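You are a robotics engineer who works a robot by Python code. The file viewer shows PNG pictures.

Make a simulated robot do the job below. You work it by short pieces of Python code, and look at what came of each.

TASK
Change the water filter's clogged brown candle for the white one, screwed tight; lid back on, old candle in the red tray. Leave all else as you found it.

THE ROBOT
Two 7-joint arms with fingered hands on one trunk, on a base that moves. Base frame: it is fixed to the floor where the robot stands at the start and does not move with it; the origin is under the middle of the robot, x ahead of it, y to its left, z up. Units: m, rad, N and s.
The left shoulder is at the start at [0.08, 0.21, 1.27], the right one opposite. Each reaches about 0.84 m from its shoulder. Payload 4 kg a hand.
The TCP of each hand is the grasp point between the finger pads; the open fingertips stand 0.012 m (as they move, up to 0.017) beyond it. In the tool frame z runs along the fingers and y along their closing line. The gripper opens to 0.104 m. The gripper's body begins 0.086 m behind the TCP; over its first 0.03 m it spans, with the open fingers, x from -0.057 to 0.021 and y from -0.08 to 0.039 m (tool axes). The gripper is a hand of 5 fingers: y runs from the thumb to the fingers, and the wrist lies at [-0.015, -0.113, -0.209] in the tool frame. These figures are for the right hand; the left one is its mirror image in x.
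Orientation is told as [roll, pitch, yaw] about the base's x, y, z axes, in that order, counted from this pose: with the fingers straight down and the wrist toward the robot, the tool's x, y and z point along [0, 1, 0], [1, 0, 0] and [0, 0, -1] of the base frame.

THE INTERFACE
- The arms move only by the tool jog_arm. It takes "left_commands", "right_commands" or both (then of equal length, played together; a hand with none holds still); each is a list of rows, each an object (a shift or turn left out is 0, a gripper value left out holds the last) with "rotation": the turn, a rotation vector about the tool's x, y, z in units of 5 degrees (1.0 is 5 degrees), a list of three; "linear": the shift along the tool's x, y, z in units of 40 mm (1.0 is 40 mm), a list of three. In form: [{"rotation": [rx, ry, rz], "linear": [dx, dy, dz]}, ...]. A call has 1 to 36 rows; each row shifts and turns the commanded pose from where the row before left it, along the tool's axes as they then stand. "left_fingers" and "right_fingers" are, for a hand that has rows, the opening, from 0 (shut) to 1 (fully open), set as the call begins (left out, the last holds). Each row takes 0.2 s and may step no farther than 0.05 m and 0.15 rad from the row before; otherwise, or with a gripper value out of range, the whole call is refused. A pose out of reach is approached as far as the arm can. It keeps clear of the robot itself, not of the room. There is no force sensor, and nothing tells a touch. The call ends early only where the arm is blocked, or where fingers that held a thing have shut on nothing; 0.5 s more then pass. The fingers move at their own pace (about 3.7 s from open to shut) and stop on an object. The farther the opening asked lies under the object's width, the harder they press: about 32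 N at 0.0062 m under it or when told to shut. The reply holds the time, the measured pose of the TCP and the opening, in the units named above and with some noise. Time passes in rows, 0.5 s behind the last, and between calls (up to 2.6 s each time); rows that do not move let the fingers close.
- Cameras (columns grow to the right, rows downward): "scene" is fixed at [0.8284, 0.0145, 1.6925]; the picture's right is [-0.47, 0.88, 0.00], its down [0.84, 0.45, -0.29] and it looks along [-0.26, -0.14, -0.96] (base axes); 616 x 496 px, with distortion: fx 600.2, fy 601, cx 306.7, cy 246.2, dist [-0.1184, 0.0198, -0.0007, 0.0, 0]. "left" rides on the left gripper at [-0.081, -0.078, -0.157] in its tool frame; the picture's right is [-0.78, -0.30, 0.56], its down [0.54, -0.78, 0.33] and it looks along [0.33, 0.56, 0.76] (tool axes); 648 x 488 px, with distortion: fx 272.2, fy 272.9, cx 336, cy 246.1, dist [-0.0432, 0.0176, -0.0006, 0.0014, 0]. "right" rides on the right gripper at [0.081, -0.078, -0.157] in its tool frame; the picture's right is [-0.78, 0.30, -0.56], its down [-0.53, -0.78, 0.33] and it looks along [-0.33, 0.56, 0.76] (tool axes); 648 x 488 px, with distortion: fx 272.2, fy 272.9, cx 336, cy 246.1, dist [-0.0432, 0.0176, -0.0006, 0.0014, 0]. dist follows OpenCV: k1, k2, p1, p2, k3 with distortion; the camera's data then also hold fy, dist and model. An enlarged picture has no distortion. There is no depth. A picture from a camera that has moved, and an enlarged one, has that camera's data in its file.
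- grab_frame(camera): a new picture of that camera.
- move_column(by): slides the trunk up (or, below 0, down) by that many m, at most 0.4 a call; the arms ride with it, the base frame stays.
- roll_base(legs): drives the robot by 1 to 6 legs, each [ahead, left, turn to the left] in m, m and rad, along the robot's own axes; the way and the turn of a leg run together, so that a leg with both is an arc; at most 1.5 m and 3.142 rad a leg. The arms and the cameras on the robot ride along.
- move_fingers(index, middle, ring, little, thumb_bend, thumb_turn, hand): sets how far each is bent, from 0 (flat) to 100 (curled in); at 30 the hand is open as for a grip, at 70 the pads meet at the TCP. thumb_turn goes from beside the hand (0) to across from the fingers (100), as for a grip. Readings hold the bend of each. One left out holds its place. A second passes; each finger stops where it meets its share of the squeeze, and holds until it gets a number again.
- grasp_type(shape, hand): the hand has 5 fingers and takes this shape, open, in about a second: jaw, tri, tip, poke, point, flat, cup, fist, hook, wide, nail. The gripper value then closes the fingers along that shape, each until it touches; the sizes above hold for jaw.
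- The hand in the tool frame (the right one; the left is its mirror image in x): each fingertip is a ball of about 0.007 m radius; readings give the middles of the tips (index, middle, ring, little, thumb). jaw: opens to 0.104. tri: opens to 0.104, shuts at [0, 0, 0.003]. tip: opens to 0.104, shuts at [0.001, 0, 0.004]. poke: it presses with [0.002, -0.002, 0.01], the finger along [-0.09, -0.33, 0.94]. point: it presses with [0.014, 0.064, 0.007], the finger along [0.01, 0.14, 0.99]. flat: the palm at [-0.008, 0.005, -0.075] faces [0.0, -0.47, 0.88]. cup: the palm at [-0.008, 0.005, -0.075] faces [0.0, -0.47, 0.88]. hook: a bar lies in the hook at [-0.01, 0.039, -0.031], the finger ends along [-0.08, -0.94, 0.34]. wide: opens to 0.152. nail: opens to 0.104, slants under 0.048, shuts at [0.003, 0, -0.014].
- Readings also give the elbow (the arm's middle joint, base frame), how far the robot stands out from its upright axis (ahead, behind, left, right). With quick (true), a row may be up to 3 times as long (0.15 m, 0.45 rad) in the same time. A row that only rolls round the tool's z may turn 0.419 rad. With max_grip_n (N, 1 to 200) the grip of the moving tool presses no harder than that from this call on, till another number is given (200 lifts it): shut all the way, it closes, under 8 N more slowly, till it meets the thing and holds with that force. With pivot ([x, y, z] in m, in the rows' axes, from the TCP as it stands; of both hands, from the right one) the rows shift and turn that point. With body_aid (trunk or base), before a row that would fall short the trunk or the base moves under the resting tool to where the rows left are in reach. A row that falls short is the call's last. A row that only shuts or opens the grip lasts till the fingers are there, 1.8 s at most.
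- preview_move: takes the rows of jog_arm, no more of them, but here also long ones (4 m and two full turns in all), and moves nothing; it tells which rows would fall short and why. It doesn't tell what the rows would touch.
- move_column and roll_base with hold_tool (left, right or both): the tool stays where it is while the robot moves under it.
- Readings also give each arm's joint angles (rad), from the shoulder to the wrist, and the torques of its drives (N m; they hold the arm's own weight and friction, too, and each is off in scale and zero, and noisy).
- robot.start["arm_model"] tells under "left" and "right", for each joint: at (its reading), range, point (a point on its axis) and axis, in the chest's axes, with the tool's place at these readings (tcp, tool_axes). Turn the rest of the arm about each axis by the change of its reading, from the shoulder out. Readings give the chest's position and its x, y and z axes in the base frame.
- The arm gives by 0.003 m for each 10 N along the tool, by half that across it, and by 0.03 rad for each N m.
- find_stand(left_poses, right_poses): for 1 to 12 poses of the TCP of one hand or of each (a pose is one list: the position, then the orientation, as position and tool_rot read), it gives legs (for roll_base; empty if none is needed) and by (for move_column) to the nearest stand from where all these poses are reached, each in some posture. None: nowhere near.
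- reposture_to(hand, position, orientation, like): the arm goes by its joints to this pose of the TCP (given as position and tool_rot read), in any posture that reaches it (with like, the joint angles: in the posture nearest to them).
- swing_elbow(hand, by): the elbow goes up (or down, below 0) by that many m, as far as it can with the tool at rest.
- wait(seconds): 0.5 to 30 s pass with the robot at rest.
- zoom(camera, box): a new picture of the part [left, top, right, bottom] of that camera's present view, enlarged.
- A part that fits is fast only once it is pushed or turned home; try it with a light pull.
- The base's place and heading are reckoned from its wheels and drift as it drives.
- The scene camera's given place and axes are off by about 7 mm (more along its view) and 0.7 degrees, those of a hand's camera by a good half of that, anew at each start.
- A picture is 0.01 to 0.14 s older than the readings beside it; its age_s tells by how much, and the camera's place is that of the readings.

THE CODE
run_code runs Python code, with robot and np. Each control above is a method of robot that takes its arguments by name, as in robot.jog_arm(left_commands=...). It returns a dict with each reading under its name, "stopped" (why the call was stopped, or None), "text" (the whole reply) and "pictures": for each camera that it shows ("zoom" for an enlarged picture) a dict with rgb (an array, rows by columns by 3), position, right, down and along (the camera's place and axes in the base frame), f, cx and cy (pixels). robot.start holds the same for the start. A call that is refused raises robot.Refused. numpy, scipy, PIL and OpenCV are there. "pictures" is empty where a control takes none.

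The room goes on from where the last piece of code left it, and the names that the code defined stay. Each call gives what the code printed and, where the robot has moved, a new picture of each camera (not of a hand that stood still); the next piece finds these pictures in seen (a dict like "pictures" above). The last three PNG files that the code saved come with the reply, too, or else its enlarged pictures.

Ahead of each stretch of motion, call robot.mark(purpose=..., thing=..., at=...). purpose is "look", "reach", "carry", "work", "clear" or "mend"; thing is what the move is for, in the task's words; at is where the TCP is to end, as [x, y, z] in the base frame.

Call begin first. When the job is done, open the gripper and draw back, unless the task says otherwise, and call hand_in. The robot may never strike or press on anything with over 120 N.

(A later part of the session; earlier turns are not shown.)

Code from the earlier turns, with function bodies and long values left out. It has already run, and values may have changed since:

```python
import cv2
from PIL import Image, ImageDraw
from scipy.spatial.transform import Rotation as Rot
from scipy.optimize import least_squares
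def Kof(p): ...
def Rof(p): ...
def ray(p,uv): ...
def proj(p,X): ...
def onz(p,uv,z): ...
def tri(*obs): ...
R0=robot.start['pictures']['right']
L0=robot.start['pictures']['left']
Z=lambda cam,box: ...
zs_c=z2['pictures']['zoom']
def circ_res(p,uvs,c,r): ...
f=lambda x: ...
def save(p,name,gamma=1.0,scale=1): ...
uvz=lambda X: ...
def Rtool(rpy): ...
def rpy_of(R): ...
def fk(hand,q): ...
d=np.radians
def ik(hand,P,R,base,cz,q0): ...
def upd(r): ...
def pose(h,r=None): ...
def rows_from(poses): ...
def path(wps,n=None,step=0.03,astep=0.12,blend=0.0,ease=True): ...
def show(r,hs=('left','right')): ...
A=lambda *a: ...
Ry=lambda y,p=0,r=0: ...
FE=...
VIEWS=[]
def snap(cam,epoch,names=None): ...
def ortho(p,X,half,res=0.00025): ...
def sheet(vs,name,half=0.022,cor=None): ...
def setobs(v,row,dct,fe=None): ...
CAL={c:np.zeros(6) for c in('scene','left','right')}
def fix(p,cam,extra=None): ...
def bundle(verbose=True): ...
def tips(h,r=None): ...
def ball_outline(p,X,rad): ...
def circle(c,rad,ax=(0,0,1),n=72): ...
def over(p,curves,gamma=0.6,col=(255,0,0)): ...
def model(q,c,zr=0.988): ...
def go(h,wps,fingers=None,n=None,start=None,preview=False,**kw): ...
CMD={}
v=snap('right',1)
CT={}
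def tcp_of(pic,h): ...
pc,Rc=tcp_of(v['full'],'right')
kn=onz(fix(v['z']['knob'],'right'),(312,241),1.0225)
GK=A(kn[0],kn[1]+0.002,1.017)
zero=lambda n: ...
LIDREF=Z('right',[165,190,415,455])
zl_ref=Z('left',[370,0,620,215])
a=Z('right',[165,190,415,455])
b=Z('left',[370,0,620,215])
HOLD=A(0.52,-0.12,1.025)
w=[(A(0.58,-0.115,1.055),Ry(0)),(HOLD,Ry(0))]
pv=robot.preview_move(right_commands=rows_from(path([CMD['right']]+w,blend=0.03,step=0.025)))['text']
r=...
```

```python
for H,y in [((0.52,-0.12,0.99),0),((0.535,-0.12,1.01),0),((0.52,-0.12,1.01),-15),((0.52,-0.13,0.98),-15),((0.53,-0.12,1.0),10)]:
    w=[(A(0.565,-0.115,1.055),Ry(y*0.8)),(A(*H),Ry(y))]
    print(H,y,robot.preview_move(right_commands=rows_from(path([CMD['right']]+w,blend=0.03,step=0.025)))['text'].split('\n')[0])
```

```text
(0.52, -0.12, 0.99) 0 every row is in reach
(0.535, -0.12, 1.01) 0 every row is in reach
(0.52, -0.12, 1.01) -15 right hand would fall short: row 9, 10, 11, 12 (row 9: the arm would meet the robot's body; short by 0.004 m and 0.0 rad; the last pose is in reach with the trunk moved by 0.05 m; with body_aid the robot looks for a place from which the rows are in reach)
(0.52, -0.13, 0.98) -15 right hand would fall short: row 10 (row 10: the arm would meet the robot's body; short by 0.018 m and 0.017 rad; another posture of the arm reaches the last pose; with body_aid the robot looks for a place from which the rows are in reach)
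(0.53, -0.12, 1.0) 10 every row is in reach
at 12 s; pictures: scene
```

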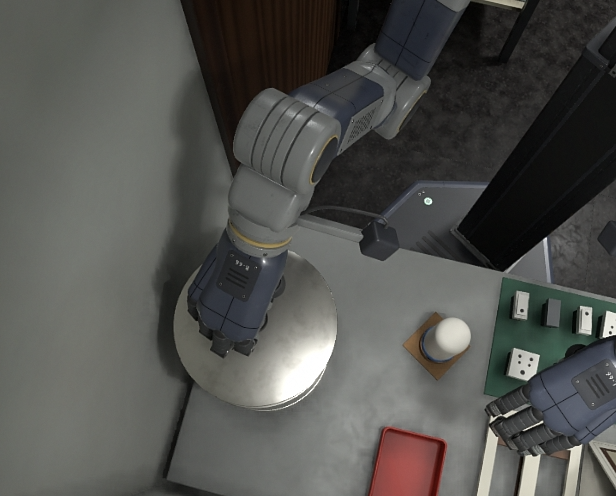

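```python
HOLD=A(0.525,-0.12,0.99)
w=[(A(0.565,-0.115,1.055),Ry(4)),(HOLD,Ry(5))]
robot.mark(purpose='carry',thing='filter lid',at=HOLD.tolist())
r=go('right',w,start=CMD['right'],blend=0.03,step=0.025,fingers=0.13);print(r['right_fingertips'])
zs_o=Z('scene',[170,240,350,420]);zl_o=Z('left',[380,0,600,130]);zr_o=Z('right',[290,20,490,200])
```

```text
t 15.4 stopped None
right [0.526, -0.1188, 0.9916] [0.  0.1 5.3] open 0.019 bend [61.0, 60.0, 67.0, 68.0, 60.0, 100.0]
   q [0.365, -0.464, 0.141, 2.416, 0.546, -1.511, -0.789] tau [-0.15, 0.54, 0.04, 6.44, 0.81, 0.57, -0.09] elbow [0.2185, 0.0464, 1.0694]
base [0.3247, 0.1699, -0.314] chest [0.3259, 0.1718, 1.3299]
[[0.0057, 0.0178, 0.004], [-0.0118, 0.0192, 0.0039], [-0.0265, 0.011, 0.0], [-0.041, 0.0134, -0.0131], [0.0006, -0.019, 0.0035]]
at 15 s; pictures: scene, right, 144_zoom.png, 145_zoom.png, 146_zoom.png
```

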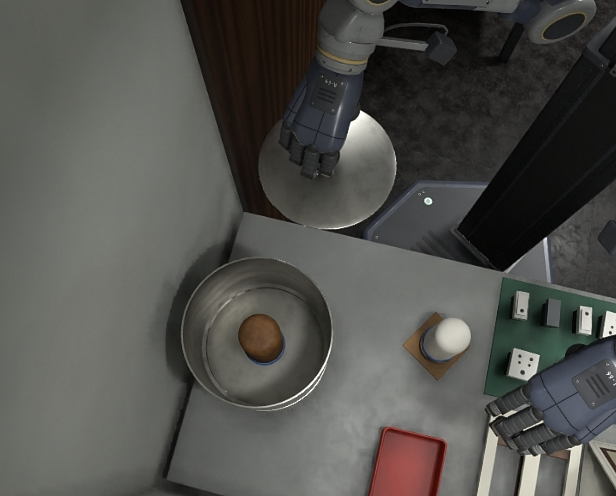

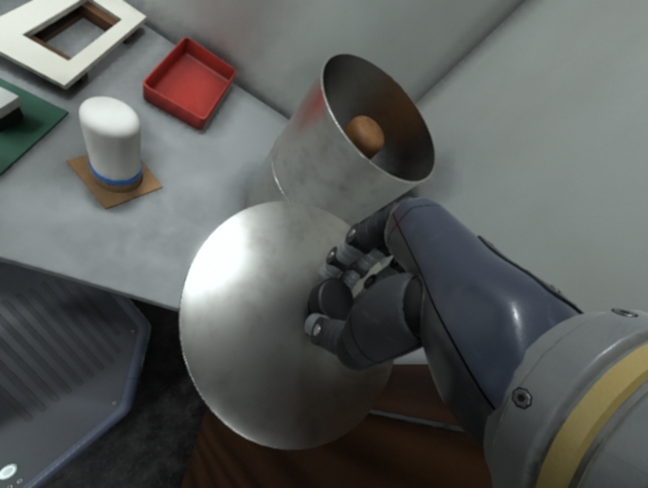

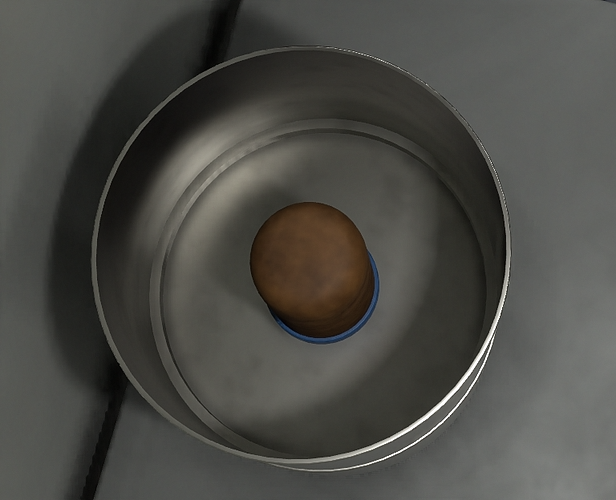

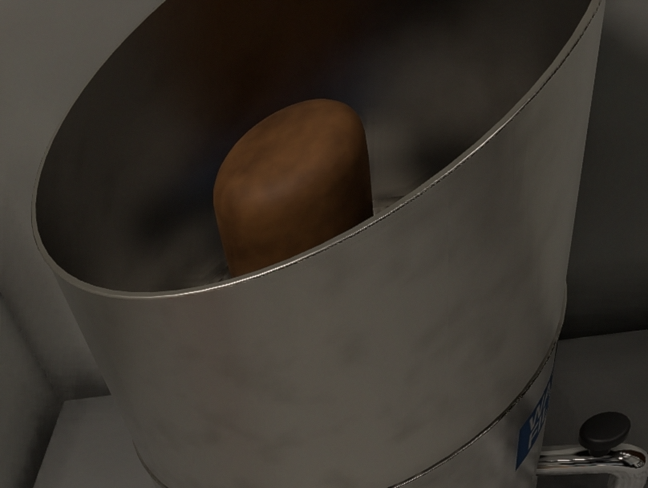

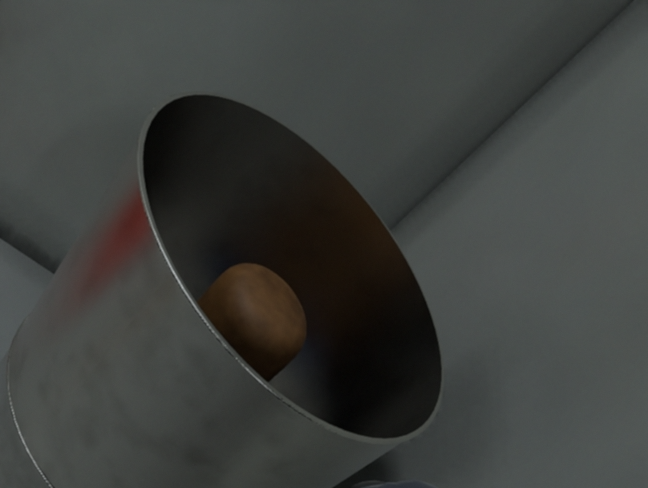

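```python
VR_k=v
def sdf_c(P,top,R=0.0255,fil=0.009,ax=A(0,0,1),L=0.2):
    Q=P-top;h=Q@ax;rr=np.linalg.norm(Q-np.outer(h,ax),axis=1)
    a=rr-(R-fil);b=np.maximum(h+fil,-h-L)
    return np.hypot(np.maximum(a,0),np.maximum(b,0))+np.minimum(np.maximum(a,b),0)-fil
def sil(p,uvs,top,R=0.0255,fil=0.009,ax=A(0,0,1)):
    out=[]
    for uv in uvs:
        o,w=ray(p,uv);t0=(top-o)@w;t=t0+np.linspace(-0.06,0.14,800)
        out.append(sdf_c(o+np.outer(t,w),top,R,fil,ax).min())
    return np.array(out)
cs=[(308,202),(250,260),(266,220),(350,219),(366,250),(256,287),(268,308)]
cl=[(322,99),(270,116),(230,152),(214,200),(222,245),(230,274),(355,110),(367,150),(372,205)]
cr=[(248,263),(285,280),(306,325),(295,352),(272,379),(222,274),(201,303)]
rs=[(310,45),(511,258),(305,463),(91,250),(152,108),(450,105),(451,401),(153,403)]
rl=[(161,0),(80,88),(31,210),(56,272),(140,298),(300,262),(450,167),(560,62)]
rr=[(200,94),(138,160),(168,272),(250,372),(383,444),(443,380),(410,257),(320,152)]
qs,ql,qr=fix(zs_o,'scene'),fix(zl_o,'left'),fix(zr_o,'right')
s=least_squares(lambda x:np.r_[sil(qs,cs,x[:3],x[3],x[4]),sil(ql,cl,x[:3],x[3],x[4]),sil(qr,cr,x[:3],x[3],x[4])],[0.766,-0.09,0.965,0.0255,0.009],x_scale=0.001,diff_step=1e-4);print(s.x,(s.fun*1000).round(1))
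s2=least_squares(lambda x:np.r_[circ_res(qs,rs,x[:3],x[3]),circ_res(ql,rl,x[:3],x[3]),circ_res(qr,rr,x[:3],x[3])],[0.766,-0.09,0.99,0.09]);print(s2.x,(s2.fun*1000).round(1))
print(zl_o['position'],VIEWS[7]['full']['position'],zl_o['along'],VIEWS[7]['full']['along'],VIEWS[7]['noise'],VIEWS[0]['noise'])
VR_h=snap('right',1,[n for n in FE if n!='knob']);VL_h=snap('left',1,[n for n in FE if n!='knob'])
zl_w=Z('left',[462,265,576,365]);zr_w=Z('right',[55,85,175,215]);zl_tray=Z('left',[325,225,440,315]);zr_tray=Z('right',[130,30,250,135])
sheet([VR_h,VL_h],'a.png')
Image.fromarray(np.vstack([np.hstack([over(zl_w,[]),over(zr_w,[])]),np.hstack([over(zl_tray,[]),over(zr_tray,[])])])).save('b.png')
```

```text
[ 0.7666 -0.0888  0.9579  0.0263 -0.0023] [ 0.8  0.7  1.2 -0.1 -0.7  0.2  1.1  0.1  0.3 -0.5 -1.1  0.1 -0.  -0.5
  0.5  0.6 -0.3  0.8 -1.  -2.7 -0.3  1.2 -0.4]
[ 0.7658 -0.0898  0.9882  0.0906] [ 0.8 -0.9 -1.2  1.1  2.1 -0.7 -0.2 -1.  -0.4  0.2  0.2  0.2 -0.2 -0.1
 -2.8 -2.   0.2  2.   4.   0.5 -1.  -3.1  2.7 -0.6]
[0.5816 0.1811 1.2005] [0.5782 0.181  1.2019] [ 0.648   0.012  -0.7615] [ 0.6511  0.011  -0.7589] [ 0.0001  0.0001  0.0002 -0.0001  0.0001  0.0006] [-0.      0.0001 -0.     -0.0004 -0.0004 -0.0002]
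at 15 s; pictures: a.png, b.png
```

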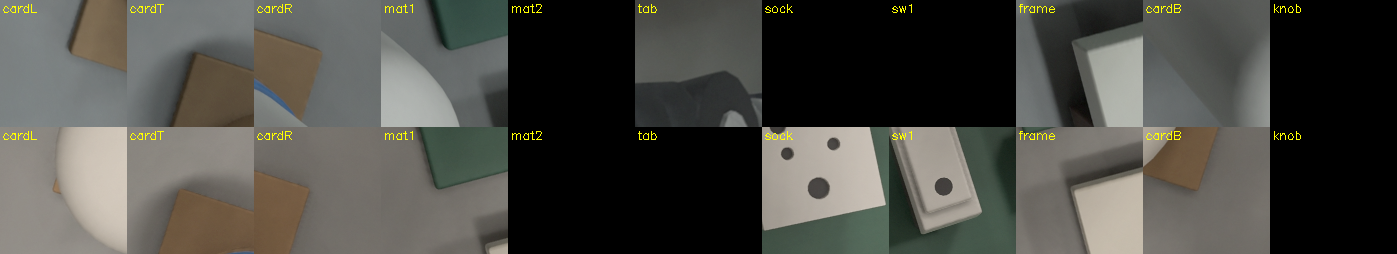

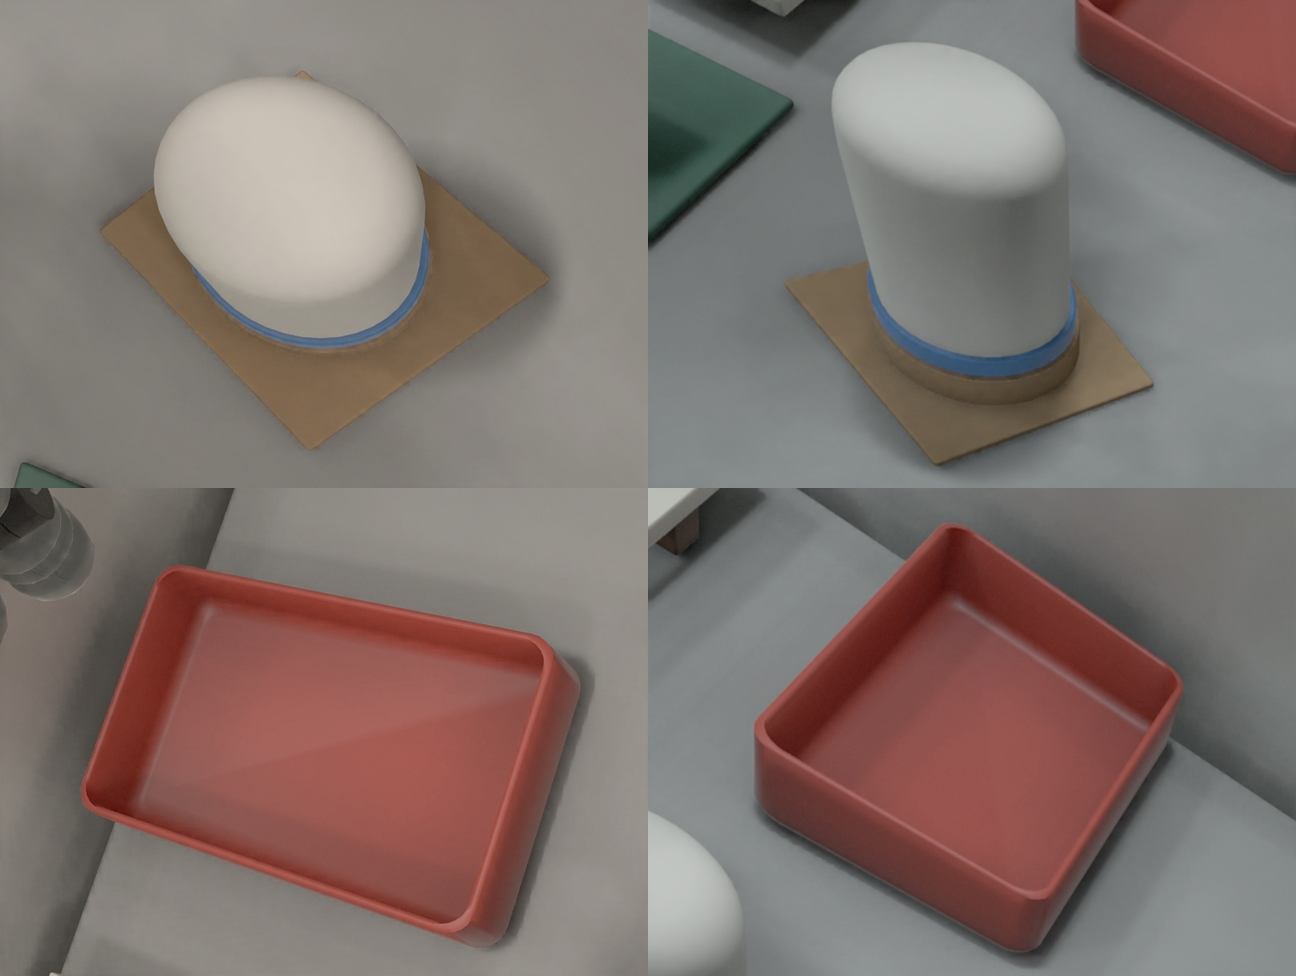

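```python
setobs(VR_h,0,dict(cardL=(72,54),cardT=(196,56),cardR=(321,51),mat1=(449,50),frame=(1085,49)))
setobs(VL_h,1,dict(cardL=(53,191),cardT=(181,190),cardR=(310,188),mat1=(437,189),sock=(818.5,188),sw1=(943.5,186.5),frame=(1072,187),cardB=(1197,191)))
import inspect
NS=[.001,.001,.001,.002,.002,.002]
def bundle(verbose=True):
    names=sorted({n for v in VIEWS for n in v['obs']});cams=['scene','left','right']
    ob=[]
    for i,v in enumerate(VIEWS):
        for n,uv in v['obs'].items():
            p=v['z'][n];o,w=ray(p,uv);R=Rof(p);ob.append((i,cams.index(v['cam']),names.index(n),o,R,R.T@w,v['epoch']==0 and v['cam']!='scene',n))
    nv=len(VIEWS);ns=np.array([np.array(NS)*(0.01 if v['cam']=='scene' else 1) for v in VIEWS])
    I=np.array([o[0] for o in ob]);Ci=np.array([o[1] for o in ob]);J=np.array([o[2] for o in ob]);Oo=np.array([o[3] for o in ob]);RR=np.array([o[4] for o in ob]);Ww=np.array([o[5] for o in ob]);E=np.array([o[6] for o in ob])
    sg=np.array([0.0012 if o[7]=='tab' else 0.0005 for o in ob])
    def un(x): return x[:18].reshape(3,6),x[18:21],x[21:21+6*nv].reshape(nv,6),x[21+6*nv:].reshape(-1,3)
    def f(x):
        c,e,n,P=un(x);cc=c[Ci]+n[I]
        o=Oo+np.einsum('nij,nj->ni',RR,cc[:,:3]);w=np.einsum('nij,nj->ni',RR,Rot.from_rotvec(cc[:,3:]).apply(Ww))
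        Re=Rot.from_euler('z',e[2]);o[E]=Re.apply(o[E])+[e[0],e[1],0];w[E]=Re.apply(w[E])
        res=[(np.cross(P[J]-o,w)/sg[:,None]).ravel()]
        res+=[c[0]/[.004,.004,.007,.007,.007,.007],(c[1:]/[.0025,.0025,.004,.004,.004,.004]).ravel(),e/[.005,.005,.01],(n/ns).ravel(),(P-[FE[k] for k in names]).ravel()/1.0]
        return np.concatenate(res)
    x0=np.r_[np.zeros(21+6*nv),np.ravel([FE[k] for k in names])]
    s=least_squares(f,x0,x_scale=0.001,loss='soft_l1',f_scale=2.5)
    c,e,n,P=un(s.x)
    for k,cn in enumerate(cams): CAL[cn]=c[k]
    for i,v in enumerate(VIEWS): v['noise']=n[i]
    if verbose:
        print(CAL,e);print('rms',np.sqrt(np.mean(s.fun[:3*len(ob)]**2)*1.5));print(dict(zip(names,P)))
    return dict(zip(names,P))
# rim centre as a feature, per view
FE['rim']=A(0.766,-0.09,0.988)
for vv,z,pts in((VIEWS[0],zs_o,rs),(VL_h,zl_o,rl),(VR_h,zr_o,rr)):
    q=fix(z,vv['cam']);s=least_squares(lambda x:circ_res(q,pts,A(x[0],x[1],0.988),x[2]),[0.766,-0.09,0.09]);print(vv['cam'],s.x,(s.fun*1e3).round(1))
    vv['z']['rim']=z;vv['obs']['rim']=proj(q,A(s.x[0],s.x[1],0.988))[0]
P=bundle()
qs,ql,qr=fix(zs_o,'scene'),fix(zl_o,'left',VL_h['noise']),fix(zr_o,'right',VR_h['noise'])
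s=least_squares(lambda x:np.r_[sil(qs,cs,x[:3],x[3]),sil(ql,cl,x[:3],x[3]),sil(qr,cr,x[:3],x[3])],[0.766,-0.09,0.965,0.0255],x_scale=0.001,diff_step=1e-4);print('old',s.x,(s.fun*1000).round(1));OLD=s.x[:3]
ws=[(362,124),(420,147),(443,203),(427,254),(400,279),(312,140),(270,168),(365,302)]
wl=[(275,77),(190,105),(154,180),(180,250),(360,103),(415,165),(426,225)]
wr=[(265,43),(205,62),(184,105),(205,205),(350,70),(410,125),(422,200),(424,280)]
q1,q2,q3=fix(zs_c,'scene'),fix(zl_w,'left',VL_h['noise']),fix(zr_w,'right',VR_h['noise'])
s=least_squares(lambda x:np.r_[sil(q1,ws,x[:3],x[3]),sil(q2,wl,x[:3],x[3]),sil(q3,wr,x[:3],x[3])],[0.625,0.139,0.847,0.0255],x_scale=0.001,diff_step=1e-4);print('new',s.x,(s.fun*1000).round(1));NEW=s.x[:3]
t2,t3=fix(zl_tray,'left',VL_h['noise']),fix(zr_tray,'right',VR_h['noise'])
TR=[]
for a,b in [((168,570-488),(1178-648,682-488)),((545,642-488),(1040-648,895-488)),((460,926-488),(762-648,728-488)),((87,803-488),(952-648,526-488))]:
    x=tri((t2,a),(t3,b));print(x);TR.append(x[0])
TR=np.array(TR);print('tray',TR.mean(0))
def cand(q,top,ax=A(0,0,1)): return [proj(q,circle(top-ax*h,rad,ax,n=60)) for h,rad in((0,0.0165),(0.009,0.0255),(0.1,0.028),(0.11,0.028))]
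Image.fromarray(np.vstack([np.hstack([over(ql,cand(ql,OLD)),over(qr,cand(qr,OLD))]),np.hstack([over(q2,cand(q2,NEW)),over(q3,cand(q3,NEW))])])).save('a.png')
Image.fromarray(np.hstack([over(qs,cand(qs,OLD)),over(q1,cand(q1,NEW))])).save('b.png')
```

```text
scene [ 0.7654 -0.091   0.0907] [-0.2  0.  -0.2  0.2  0.8 -0.7  1.1 -0.9]
left [ 0.7672 -0.0891  0.0896] [ 0.1  0.1 -0.3 -0.1 -0.   1.  -1.   0.2]
right [ 0.7656 -0.0882  0.0912] [-1.6 -0.1  2.3 -0.5 -0.6 -1.9  3.4 -1. ]
{'scene': array([-0.0005,  0.0038, -0.005 , -0.0037, -0.0057, -0.0045]), 'left': array([ 0.001 ,  0.002 ,  0.0018,  0.001 , -0.0002,  0.0052]), 'right': array([ 0.0028,  0.0004, -0.0009,  0.0009,  0.0001,  0.0021])} [0.0036 0.0006 0.0063]
rms 0.4675020846884373
{'cardB': array([0.6742, 0.1646, 0.721 ]), 'cardL': array([0.6496, 0.0893, 0.721 ]), 'cardR': array([0.5984, 0.1888, 0.7216]), 'cardT': array([0.5743, 0.1135, 0.7209]), 'frame': array([0.6731, 0.2544, 0.7459]), 'knob': array([ 0.7659, -0.0907,  1.022 ]), 'mat1': array([0.658 , 0.2409, 0.7211]), 'mat2': array([0.4657, 0.1907, 0.7199]), 'rim': array([ 0.766 , -0.0907,  0.9881]), 'sock': array([0.6053, 0.2744, 0.7539]), 'sw1': array([0.5159, 0.2334, 0.7576]), 'tab': array([ 0.5724, -0.2544,  0.7184])}
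old [ 0.766  -0.0906  0.9623  0.0262] [-0.3 -0.1 -0.  -0.   0.1  0.   1.3  0.1 -0.2 -0.6 -0.8  0.3  0.2  0.3
  0.6  0.7  0.1  0.9 -0.3 -1.9  0.5  0.4 -1.2]
new [0.624  0.1391 0.8424 0.0268] [-0.5  0.9 -0.1 -0.9 -0.4 -1.5 -0.1  1.4  0.5  0.2 -0.4 -0.6  0.2  0.
  0.6  0.8  0.2 -0.4  0.3 -0.8 -0.6  0.3  0.8]
(array([0.927 , 0.1594, 0.7525]), [0.0008, 0.0008])
(array([0.7811, 0.1203, 0.7545]), [0.0005, 0.0005])
(array([0.7565, 0.2099, 0.7564]), [0.0005, 0.0005])
(array([0.9031, 0.2499, 0.752 ]), [0.0002, 0.0002])
tray [0.8419 0.1848 0.7538]
at 15 s; pictures: a.png, b.png
```

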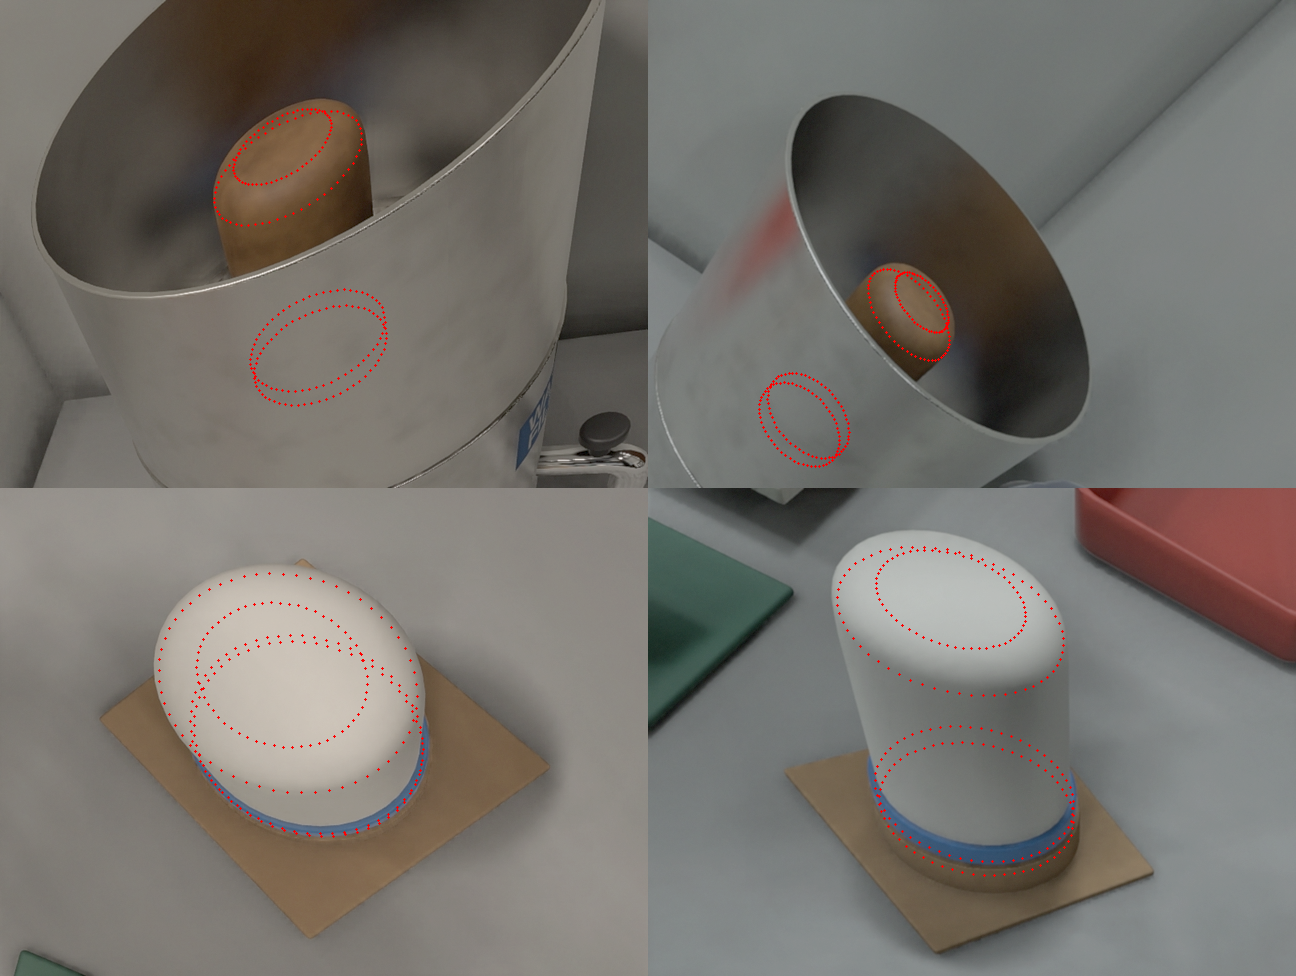

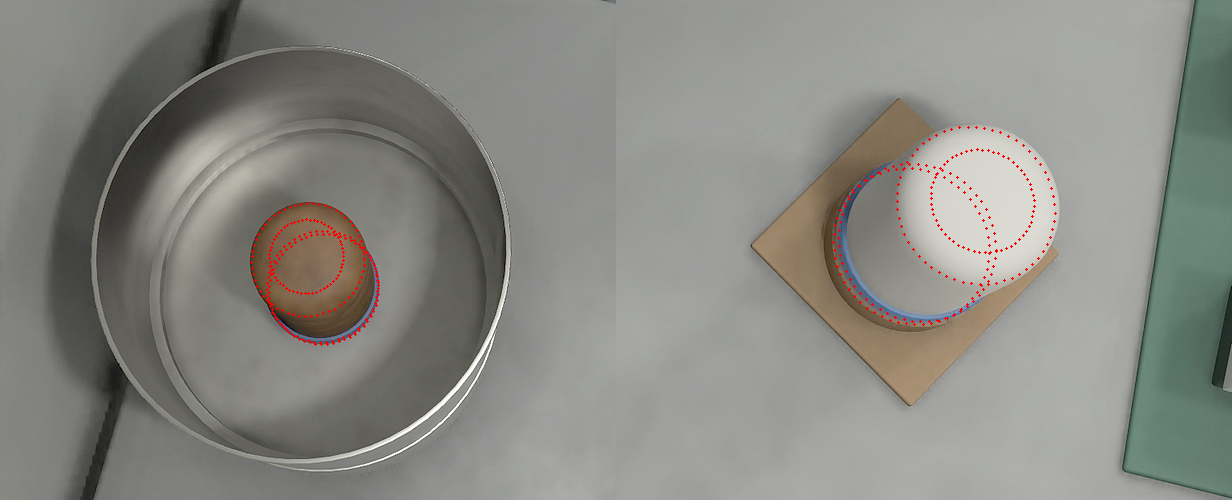

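```python
for k in P: FE[k]=P[k]
AX=A(0.766,-0.0906,0)
OFF=A(0.005,0,0) # candle axis in left tool frame
def at_axis(ax,z,yaw,off=None):
    R=Ry(yaw);return (A(ax[0],ax[1],z)-R@(OFF if off is None else off),R)
for y0 in(-125,-135,-145,-155):
    ps=path([pose('left'),at_axis(AX,1.045,y0),at_axis(AX,0.938,y0)],n=14,blend=0.03)+[at_axis(AX,0.938,y) for y in np.linspace(y0,8,13)[1:]]+[at_axis(AX,z,8) for z in(1.0,1.06,1.11)]
    print(y0,robot.preview_move(left_commands=rows_from(ps))['text'].split('\n')[0])
```

```text
-125 every row is in reach
-135 every row is in reach
-145 every row is in reach
-155 every row is in reach
at 15 s; pictures: scene
```

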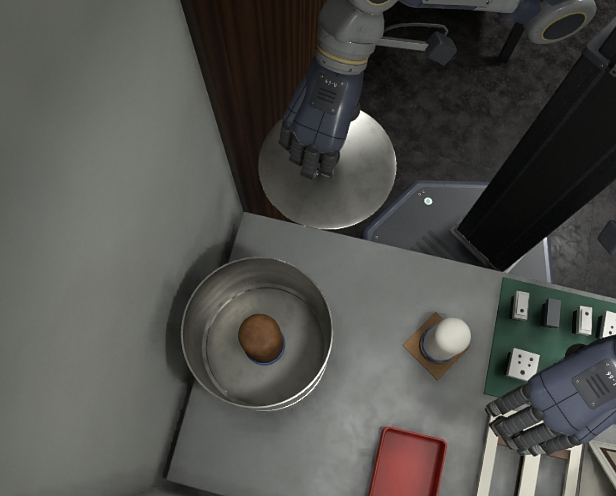

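```python
Y0=-145
pl0=(np.mean([A(0.6863,0.2113,1.0454),pose('left')[0]],0),Ry(-30));print(pose('left'))
robot.mark(purpose='reach',thing='old brown candle',at=at_axis(AX,0.938,Y0)[0].tolist())
w1=at_axis(AX,1.045,Y0+8)
r=go('left',[w1,at_axis(AX,0.995,Y0)],start=pl0,blend=0.025,astep=0.135,fingers=0.75)
VL_a=snap('left',1,[n for n in FE if n not in('knob','rim')])
za=Z('left',[290,240,440,370]);zb=Z('left',[215,150,545,488])
q=fix(za,'left');q2=fix(zb,'left')
def cand(q,top,ax=A(0,0,1)): return [proj(q,circle(top-ax*h,rad,ax,n=60)) for h,rad in((0,0.0165),(0.009,0.026),(0.096,0.028),(0.105,0.028))]
Image.fromarray(np.hstack([over(q,cand(q,OLD)),over(q2,cand(q2,OLD)+[proj(q2,circle(FE['rim'],0.0905,n=120))])])).save('a.png')
sheet([VL_a],'b.png')
```

```text
(array([0.6887, 0.2124, 1.0441]), array([[ 0.4986,  0.8668,  0.0004],
       [ 0.8668, -0.4986, -0.0014],
       [-0.001 ,  0.001 , -1.    ]]))
t 19.8 stopped None
left [0.7634, -0.0846, 0.9943] [   0.    -0.2 -145.1] open 0.0773 bend [40.0, 40.0, 40.0, 40.0, 41.0, 99.0]
   q [-0.363, 1.066, -0.298, 0.581, 0.908, -1.689, -1.637] tau [0.83, 20.98, 2.4, 5.08, 0.78, 0.06, 0.13] elbow [0.6675, 0.1911, 1.1706]
base [0.3247, 0.1699, -0.314] chest [0.3272, 0.1712, 1.329]
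at 20 s; pictures: scene, left, a.png, b.png
```

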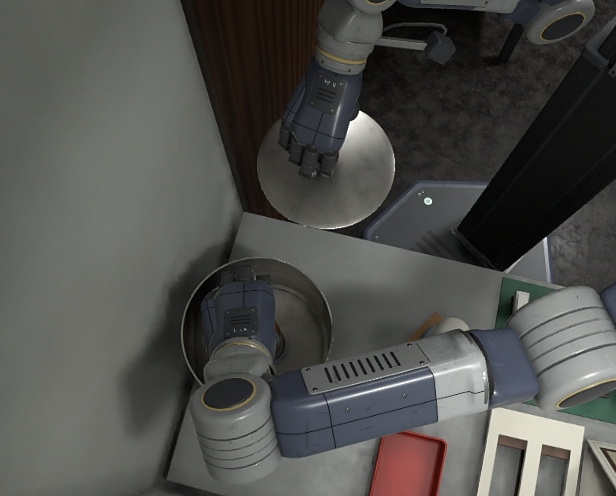

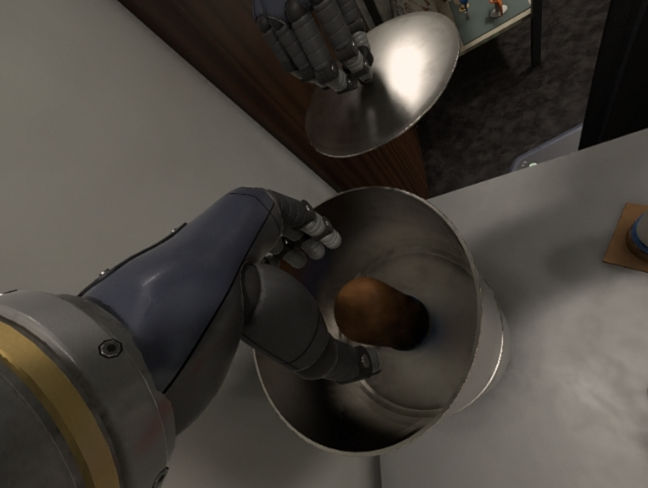

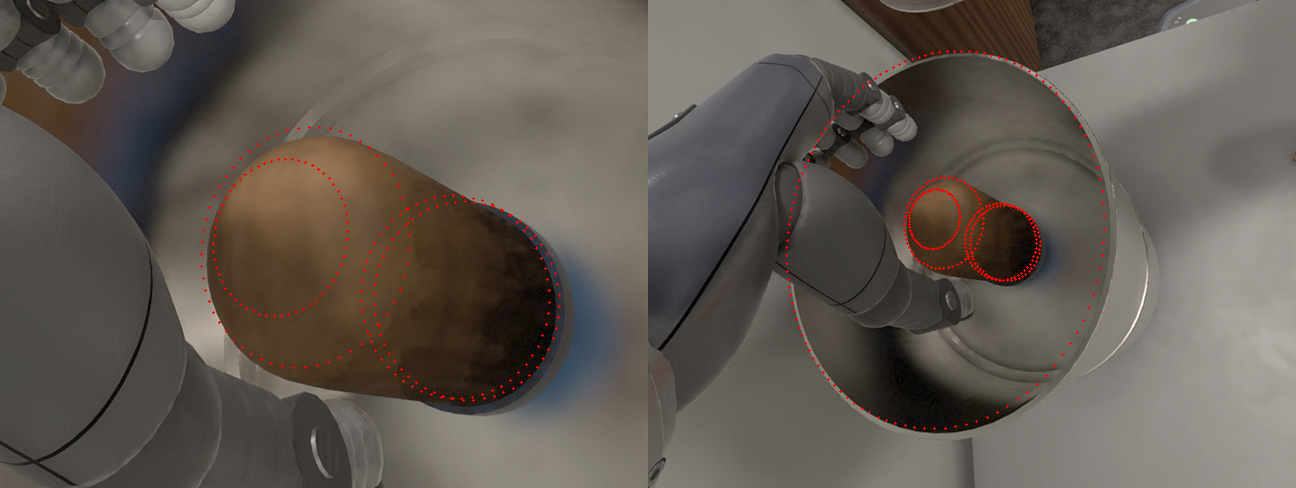

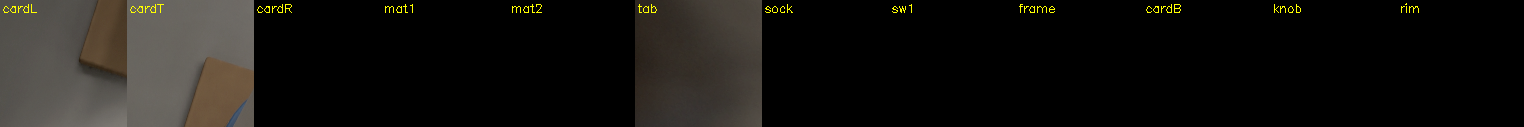

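```python
save(zb,'a.png',0.6,2)
print(tcp_of(zb,'left')[0],at_axis(AX,0.995,Y0)[0])
```

```text
[ 0.7662 -0.086   0.9928] [ 0.7631 -0.0865  0.995 ]
at 20 s; pictures: a.png
```

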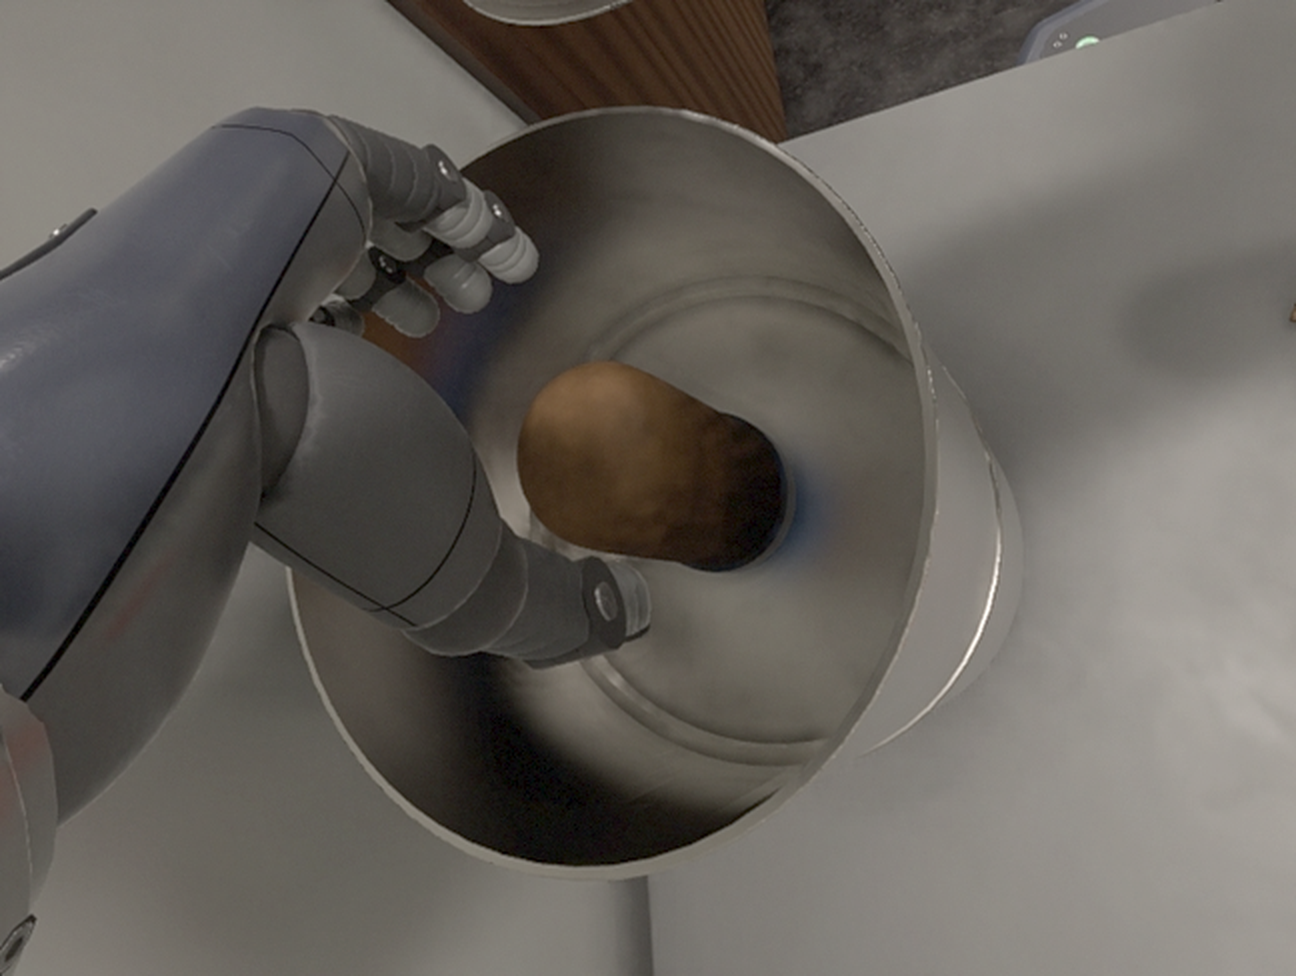

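```python
CT['left']=(A(-0.081,-0.078,-0.157),CT['left'][1]);CT['right']=(A(0.081,-0.078,-0.157),CT['right'][1])
rp=np.array([(630,106),(780,145),(880,250),(937,450),(910,620),(800,787),(590,880),(400,815),(305,660),(287,575),(470,162)])/2-0.25
q=fix(zb,'left');s=least_squares(lambda x:circ_res(q,rp,x[:3],0.0905),[0.766,-0.09,0.988]);print(s.x,(s.fun*1e3).round(1))
VL_a['z']['rim']=zb;VL_a['obs']['rim']=proj(q,s.x)[0]
setobs(VL_a,0,dict(cardL=(79,60),cardT=(205,57)))
P=bundle()
q=fix(zb,'left',VL_a['noise']);print(VL_a['noise'])
s=least_squares(lambda x:circ_res(q,rp,x[:3],0.0905),[0.766,-0.09,0.988]);print(s.x,(s.fun*1e3).round(1))
cp=np.array([(605,361),(545,386),(517,460),(540,520),(600,551),(670,560),(680,390),(715,410)])/2-0.25
qs,ql,qr=fix(zs_o,'scene'),fix(zl_o,'left',VL_h['noise']),fix(zr_o,'right',VR_h['noise'])
s=least_squares(lambda x:np.r_[sil(qs,cs,x[:3],x[3]),sil(ql,cl,x[:3],x[3]),sil(qr,cr,x[:3],x[3]),2*sil(q,cp,x[:3],x[3])],[0.766,-0.09,0.965,0.0255],x_scale=0.001,diff_step=1e-4);print('old',s.x,(s.fun*1000).round(1));OLD=s.x[:3]
q0=fix(zb,'left');s=least_squares(lambda x:sil(q0,cp,A(x[0],x[1],OLD[2]),0.026),OLD[:2],x_scale=0.001,diff_step=1e-4)
pc,Rc=tcp_of(zb,'left');print('in tool',Rc.T@(A(*s.x,OLD[2])-pc),pc)
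```

```text
[ 0.7687 -0.0863  0.9881] [ 0.6  1.1  0.3 -0.2 -0.4 -0.9 -0.4  1.2  0.2 -0.1 -1.5]
{'scene': array([-0.0008,  0.0055, -0.0052, -0.0048, -0.0053, -0.005 ]), 'left': array([-0.0004,  0.0019,  0.0036,  0.0002, -0.001 ,  0.0059]), 'right': array([ 0.0022, -0.0011,  0.0005,  0.0017, -0.0005,  0.0027])} [0.004  0.0001 0.0064]
rms 0.4606020828033858
{'cardB': array([0.6763, 0.1661, 0.7203]), 'cardL': array([0.6518, 0.0907, 0.7202]), 'cardR': array([0.6005, 0.1903, 0.7209]), 'cardT': array([0.5764, 0.1149, 0.7201]), 'frame': array([0.6752, 0.2559, 0.7453]), 'knob': array([ 0.7679, -0.0897,  1.0212]), 'mat1': array([0.6601, 0.2424, 0.7204]), 'mat2': array([0.4677, 0.1921, 0.7192]), 'rim': array([ 0.7682, -0.0896,  0.9871]), 'sock': array([0.6074, 0.2758, 0.7533]), 'sw1': array([0.5179, 0.2348, 0.757 ]), 'tab': array([ 0.5746, -0.2531,  0.7172])}
[-0.0003 -0.0002  0.0002  0.0002 -0.0004  0.0002]
[ 0.7683 -0.0891  0.9878] [ 0.6  1.1  0.4 -0.1 -0.4 -0.9 -0.5  1.2  0.3 -0.1 -1.5]
old [ 0.7679 -0.0892  0.9614  0.0263] [-0.5 -0.  -0.  -0.4 -0.3  0.1  1.5  0.1 -0.1 -0.5 -0.8  0.3  0.2  0.1
  0.3  0.4  0.1  1.  -0.1 -1.9  0.4  0.1 -1.5  0.1  0.5 -0.1 -0.9  0.2
  0.6  0.6 -0.1]
in tool [ 0.0052 -0.0008  0.0321] [ 0.7645 -0.085   0.9935]
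at 20 s; pictures: none, as the robot has not moved
```

```python
for k in P: FE[k]=P[k]
AX=A(0.768,-0.0892,0);ZG=0.937
robot.mark(purpose='reach',thing='old brown candle',at=at_axis(AX,ZG,Y0)[0].tolist())
r=go('left',[at_axis(AX,ZG,Y0)],start=at_axis(AX,0.9938,Y0,A(0.0052,-0.0007,0)),n=4,fingers=0.68)
r=upd(robot.jog_arm(left_commands=zero(1),left_fingers=0.27));show(r,('left',));print(r['left_fingertips'])
zg=Z('left',[260,210,440,380]);zrf=Z('right',[240,30,460,230]);ZS_FREF=Z('scene',[170,240,350,420])
save(zg,'a.png',0.6);save(zrf,'b.png',0.6)
```

```text
t 21.1 stopped None
left [0.7645, -0.0849, 0.9399] [  -0.1   -0.2 -145.1] open 0.0742 bend [43.0, 43.0, 43.0, 43.0, 41.0, 99.0]
   q [-0.382, 1.051, -0.297, 0.422, 0.899, -1.566, -1.756] tau [1.06, 20.67, 1.98, 5.34, 0.75, -0.09, 0.15] elbow [0.6608, 0.1895, 1.1656]
base [0.3247, 0.1699, -0.314] chest [0.3273, 0.1711, 1.329]
t 22.6 stopped None
left [0.7628, -0.0846, 0.9406] [   0.    -0.2 -145.2] open 0.0356 bend [56.0, 53.0, 59.0, 61.0, 55.0, 100.0]
   q [-0.382, 1.051, -0.298, 0.424, 0.899, -1.567, -1.758] tau [1.27, 21.48, 1.96, 4.73, 0.5, -0.03, 0.21] elbow [0.6623, 0.1894, 1.166]
base [0.3247, 0.1699, -0.314] chest [0.3271, 0.1709, 1.329]
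[[-0.0077, 0.0247, 0.0032], [0.0111, 0.0284, 0.0043], [0.0275, 0.0224, -0.0002], [0.0435, 0.021, -0.0121], [-0.0007, -0.0314, 0.0028]]
at 23 s; pictures: scene, left, a.png, b.png
```

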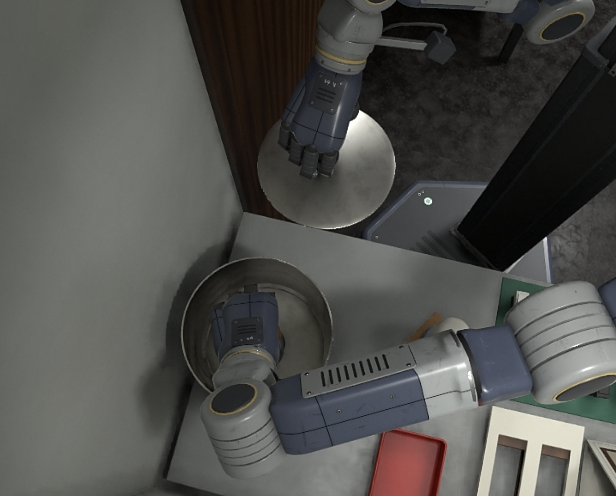

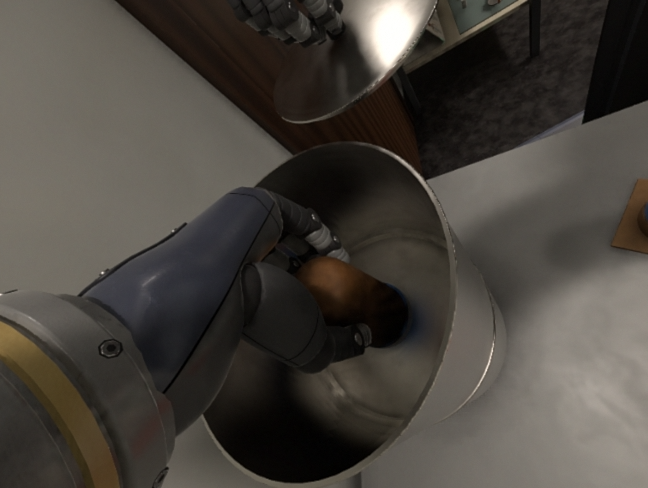

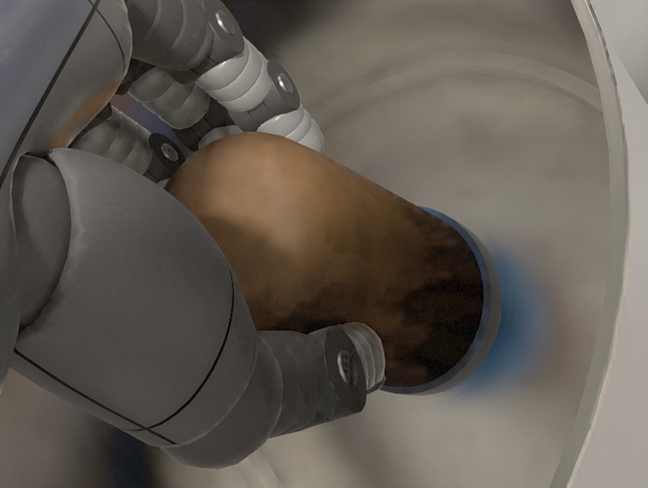

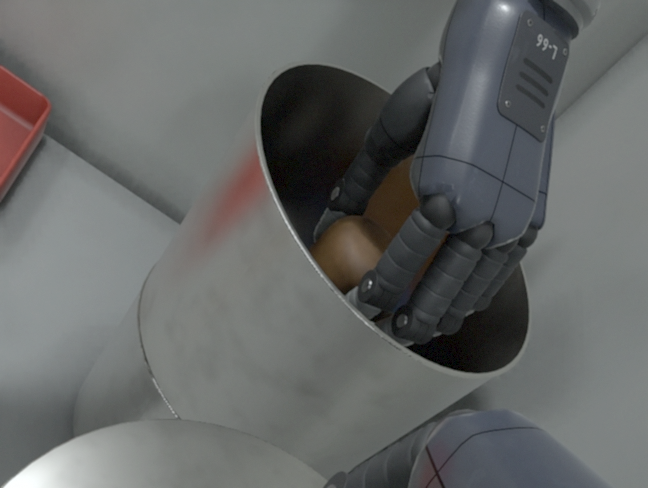

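```python
PIV=A(0.006,-0.001,0)
def turn(h,deg,dz=0.0,piv=None,per=8.0,**kw):
    piv=PIV if piv is None else piv
    p,R=CMD[h];c=p+R@piv;n=int(np.ceil(abs(deg)/per));ps=[]
    for s in np.linspace(0,1,n+1):
        Rn=Rot.from_euler('z',d(deg)*s).as_matrix()@R;ps.append((c+A(0,0,dz*s)-Rn@piv,Rn))
    r=upd(robot.jog_arm(**{h+'_commands':rows_from(ps)},**kw));CMD[h]=ps[-1];show(r,(h,));print('cmd',ps[-1][0],np.degrees(rpy_of(ps[-1][1])).round(1));print(r[h+'_fingertips']);return r
def unwrap(p,c,rad,z0,z1,a0,a1,res=0.25,nz=200):
    aa,zz=np.meshgrid(d(np.arange(a0,a1,res)),np.linspace(z1,z0,nz))
    Pn=np.stack([c[0]+rad*np.cos(aa),c[1]+rad*np.sin(aa),zz],-1)
    uv=proj(p,Pn.reshape(-1,3)).reshape(*aa.shape,2).astype(np.float32)
    return cv2.remap(p['rgb'],uv[...,0],uv[...,1],cv2.INTER_LINEAR)
def hp(im,s1=2,s2=14,g=900):
    a=np.log(im.astype(np.float32).mean(2)+8);return np.clip(128+g*(cv2.GaussianBlur(a,(0,0),s1)-cv2.GaussianBlur(a,(0,0),s2)),0,255).astype(np.uint8)
FB=[265,110,405,215]
f0=Z('right',FB)
robot.mark(purpose='work',thing='old brown candle',at=CMD['left'][0].tolist())
r=turn('left',25,per=6.5)
f1=Z('right',FB);zg1=Z('left',[260,210,440,380])
Image.fromarray(np.hstack([hp(f0['rgb']),hp(f1['rgb'])])).save('a.png')
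Image.fromarray(np.hstack([over(zg,[]),over(zg1,[])])).save('b.png')
```

```text
t 23.8 stopped None
left [0.7623, -0.0885, 0.9397] [   0.     0.1 -120.4] open 0.0332 bend [57.0, 53.0, 59.0, 62.0, 58.0, 100.0]
   q [-0.332, 0.822, -0.26, 0.829, 0.808, -1.438, -1.29] tau [1.91, 18.02, 2.05, 4.7, 0.11, 0.28, 0.27] elbow [0.6353, 0.2258, 1.1115]
base [0.3247, 0.1699, -0.316] chest [0.3268, 0.171, 1.329]
cmd [ 0.7637 -0.0873  0.937 ] [   0.    0. -120.]
[[-0.0074, 0.0227, 0.0045], [0.01, 0.0279, 0.0058], [0.0275, 0.0224, -0.0002], [0.0435, 0.02, -0.0118], [0.0022, -0.0319, 0.0026]]
at 24 s; pictures: scene, left, a.png, b.png
```

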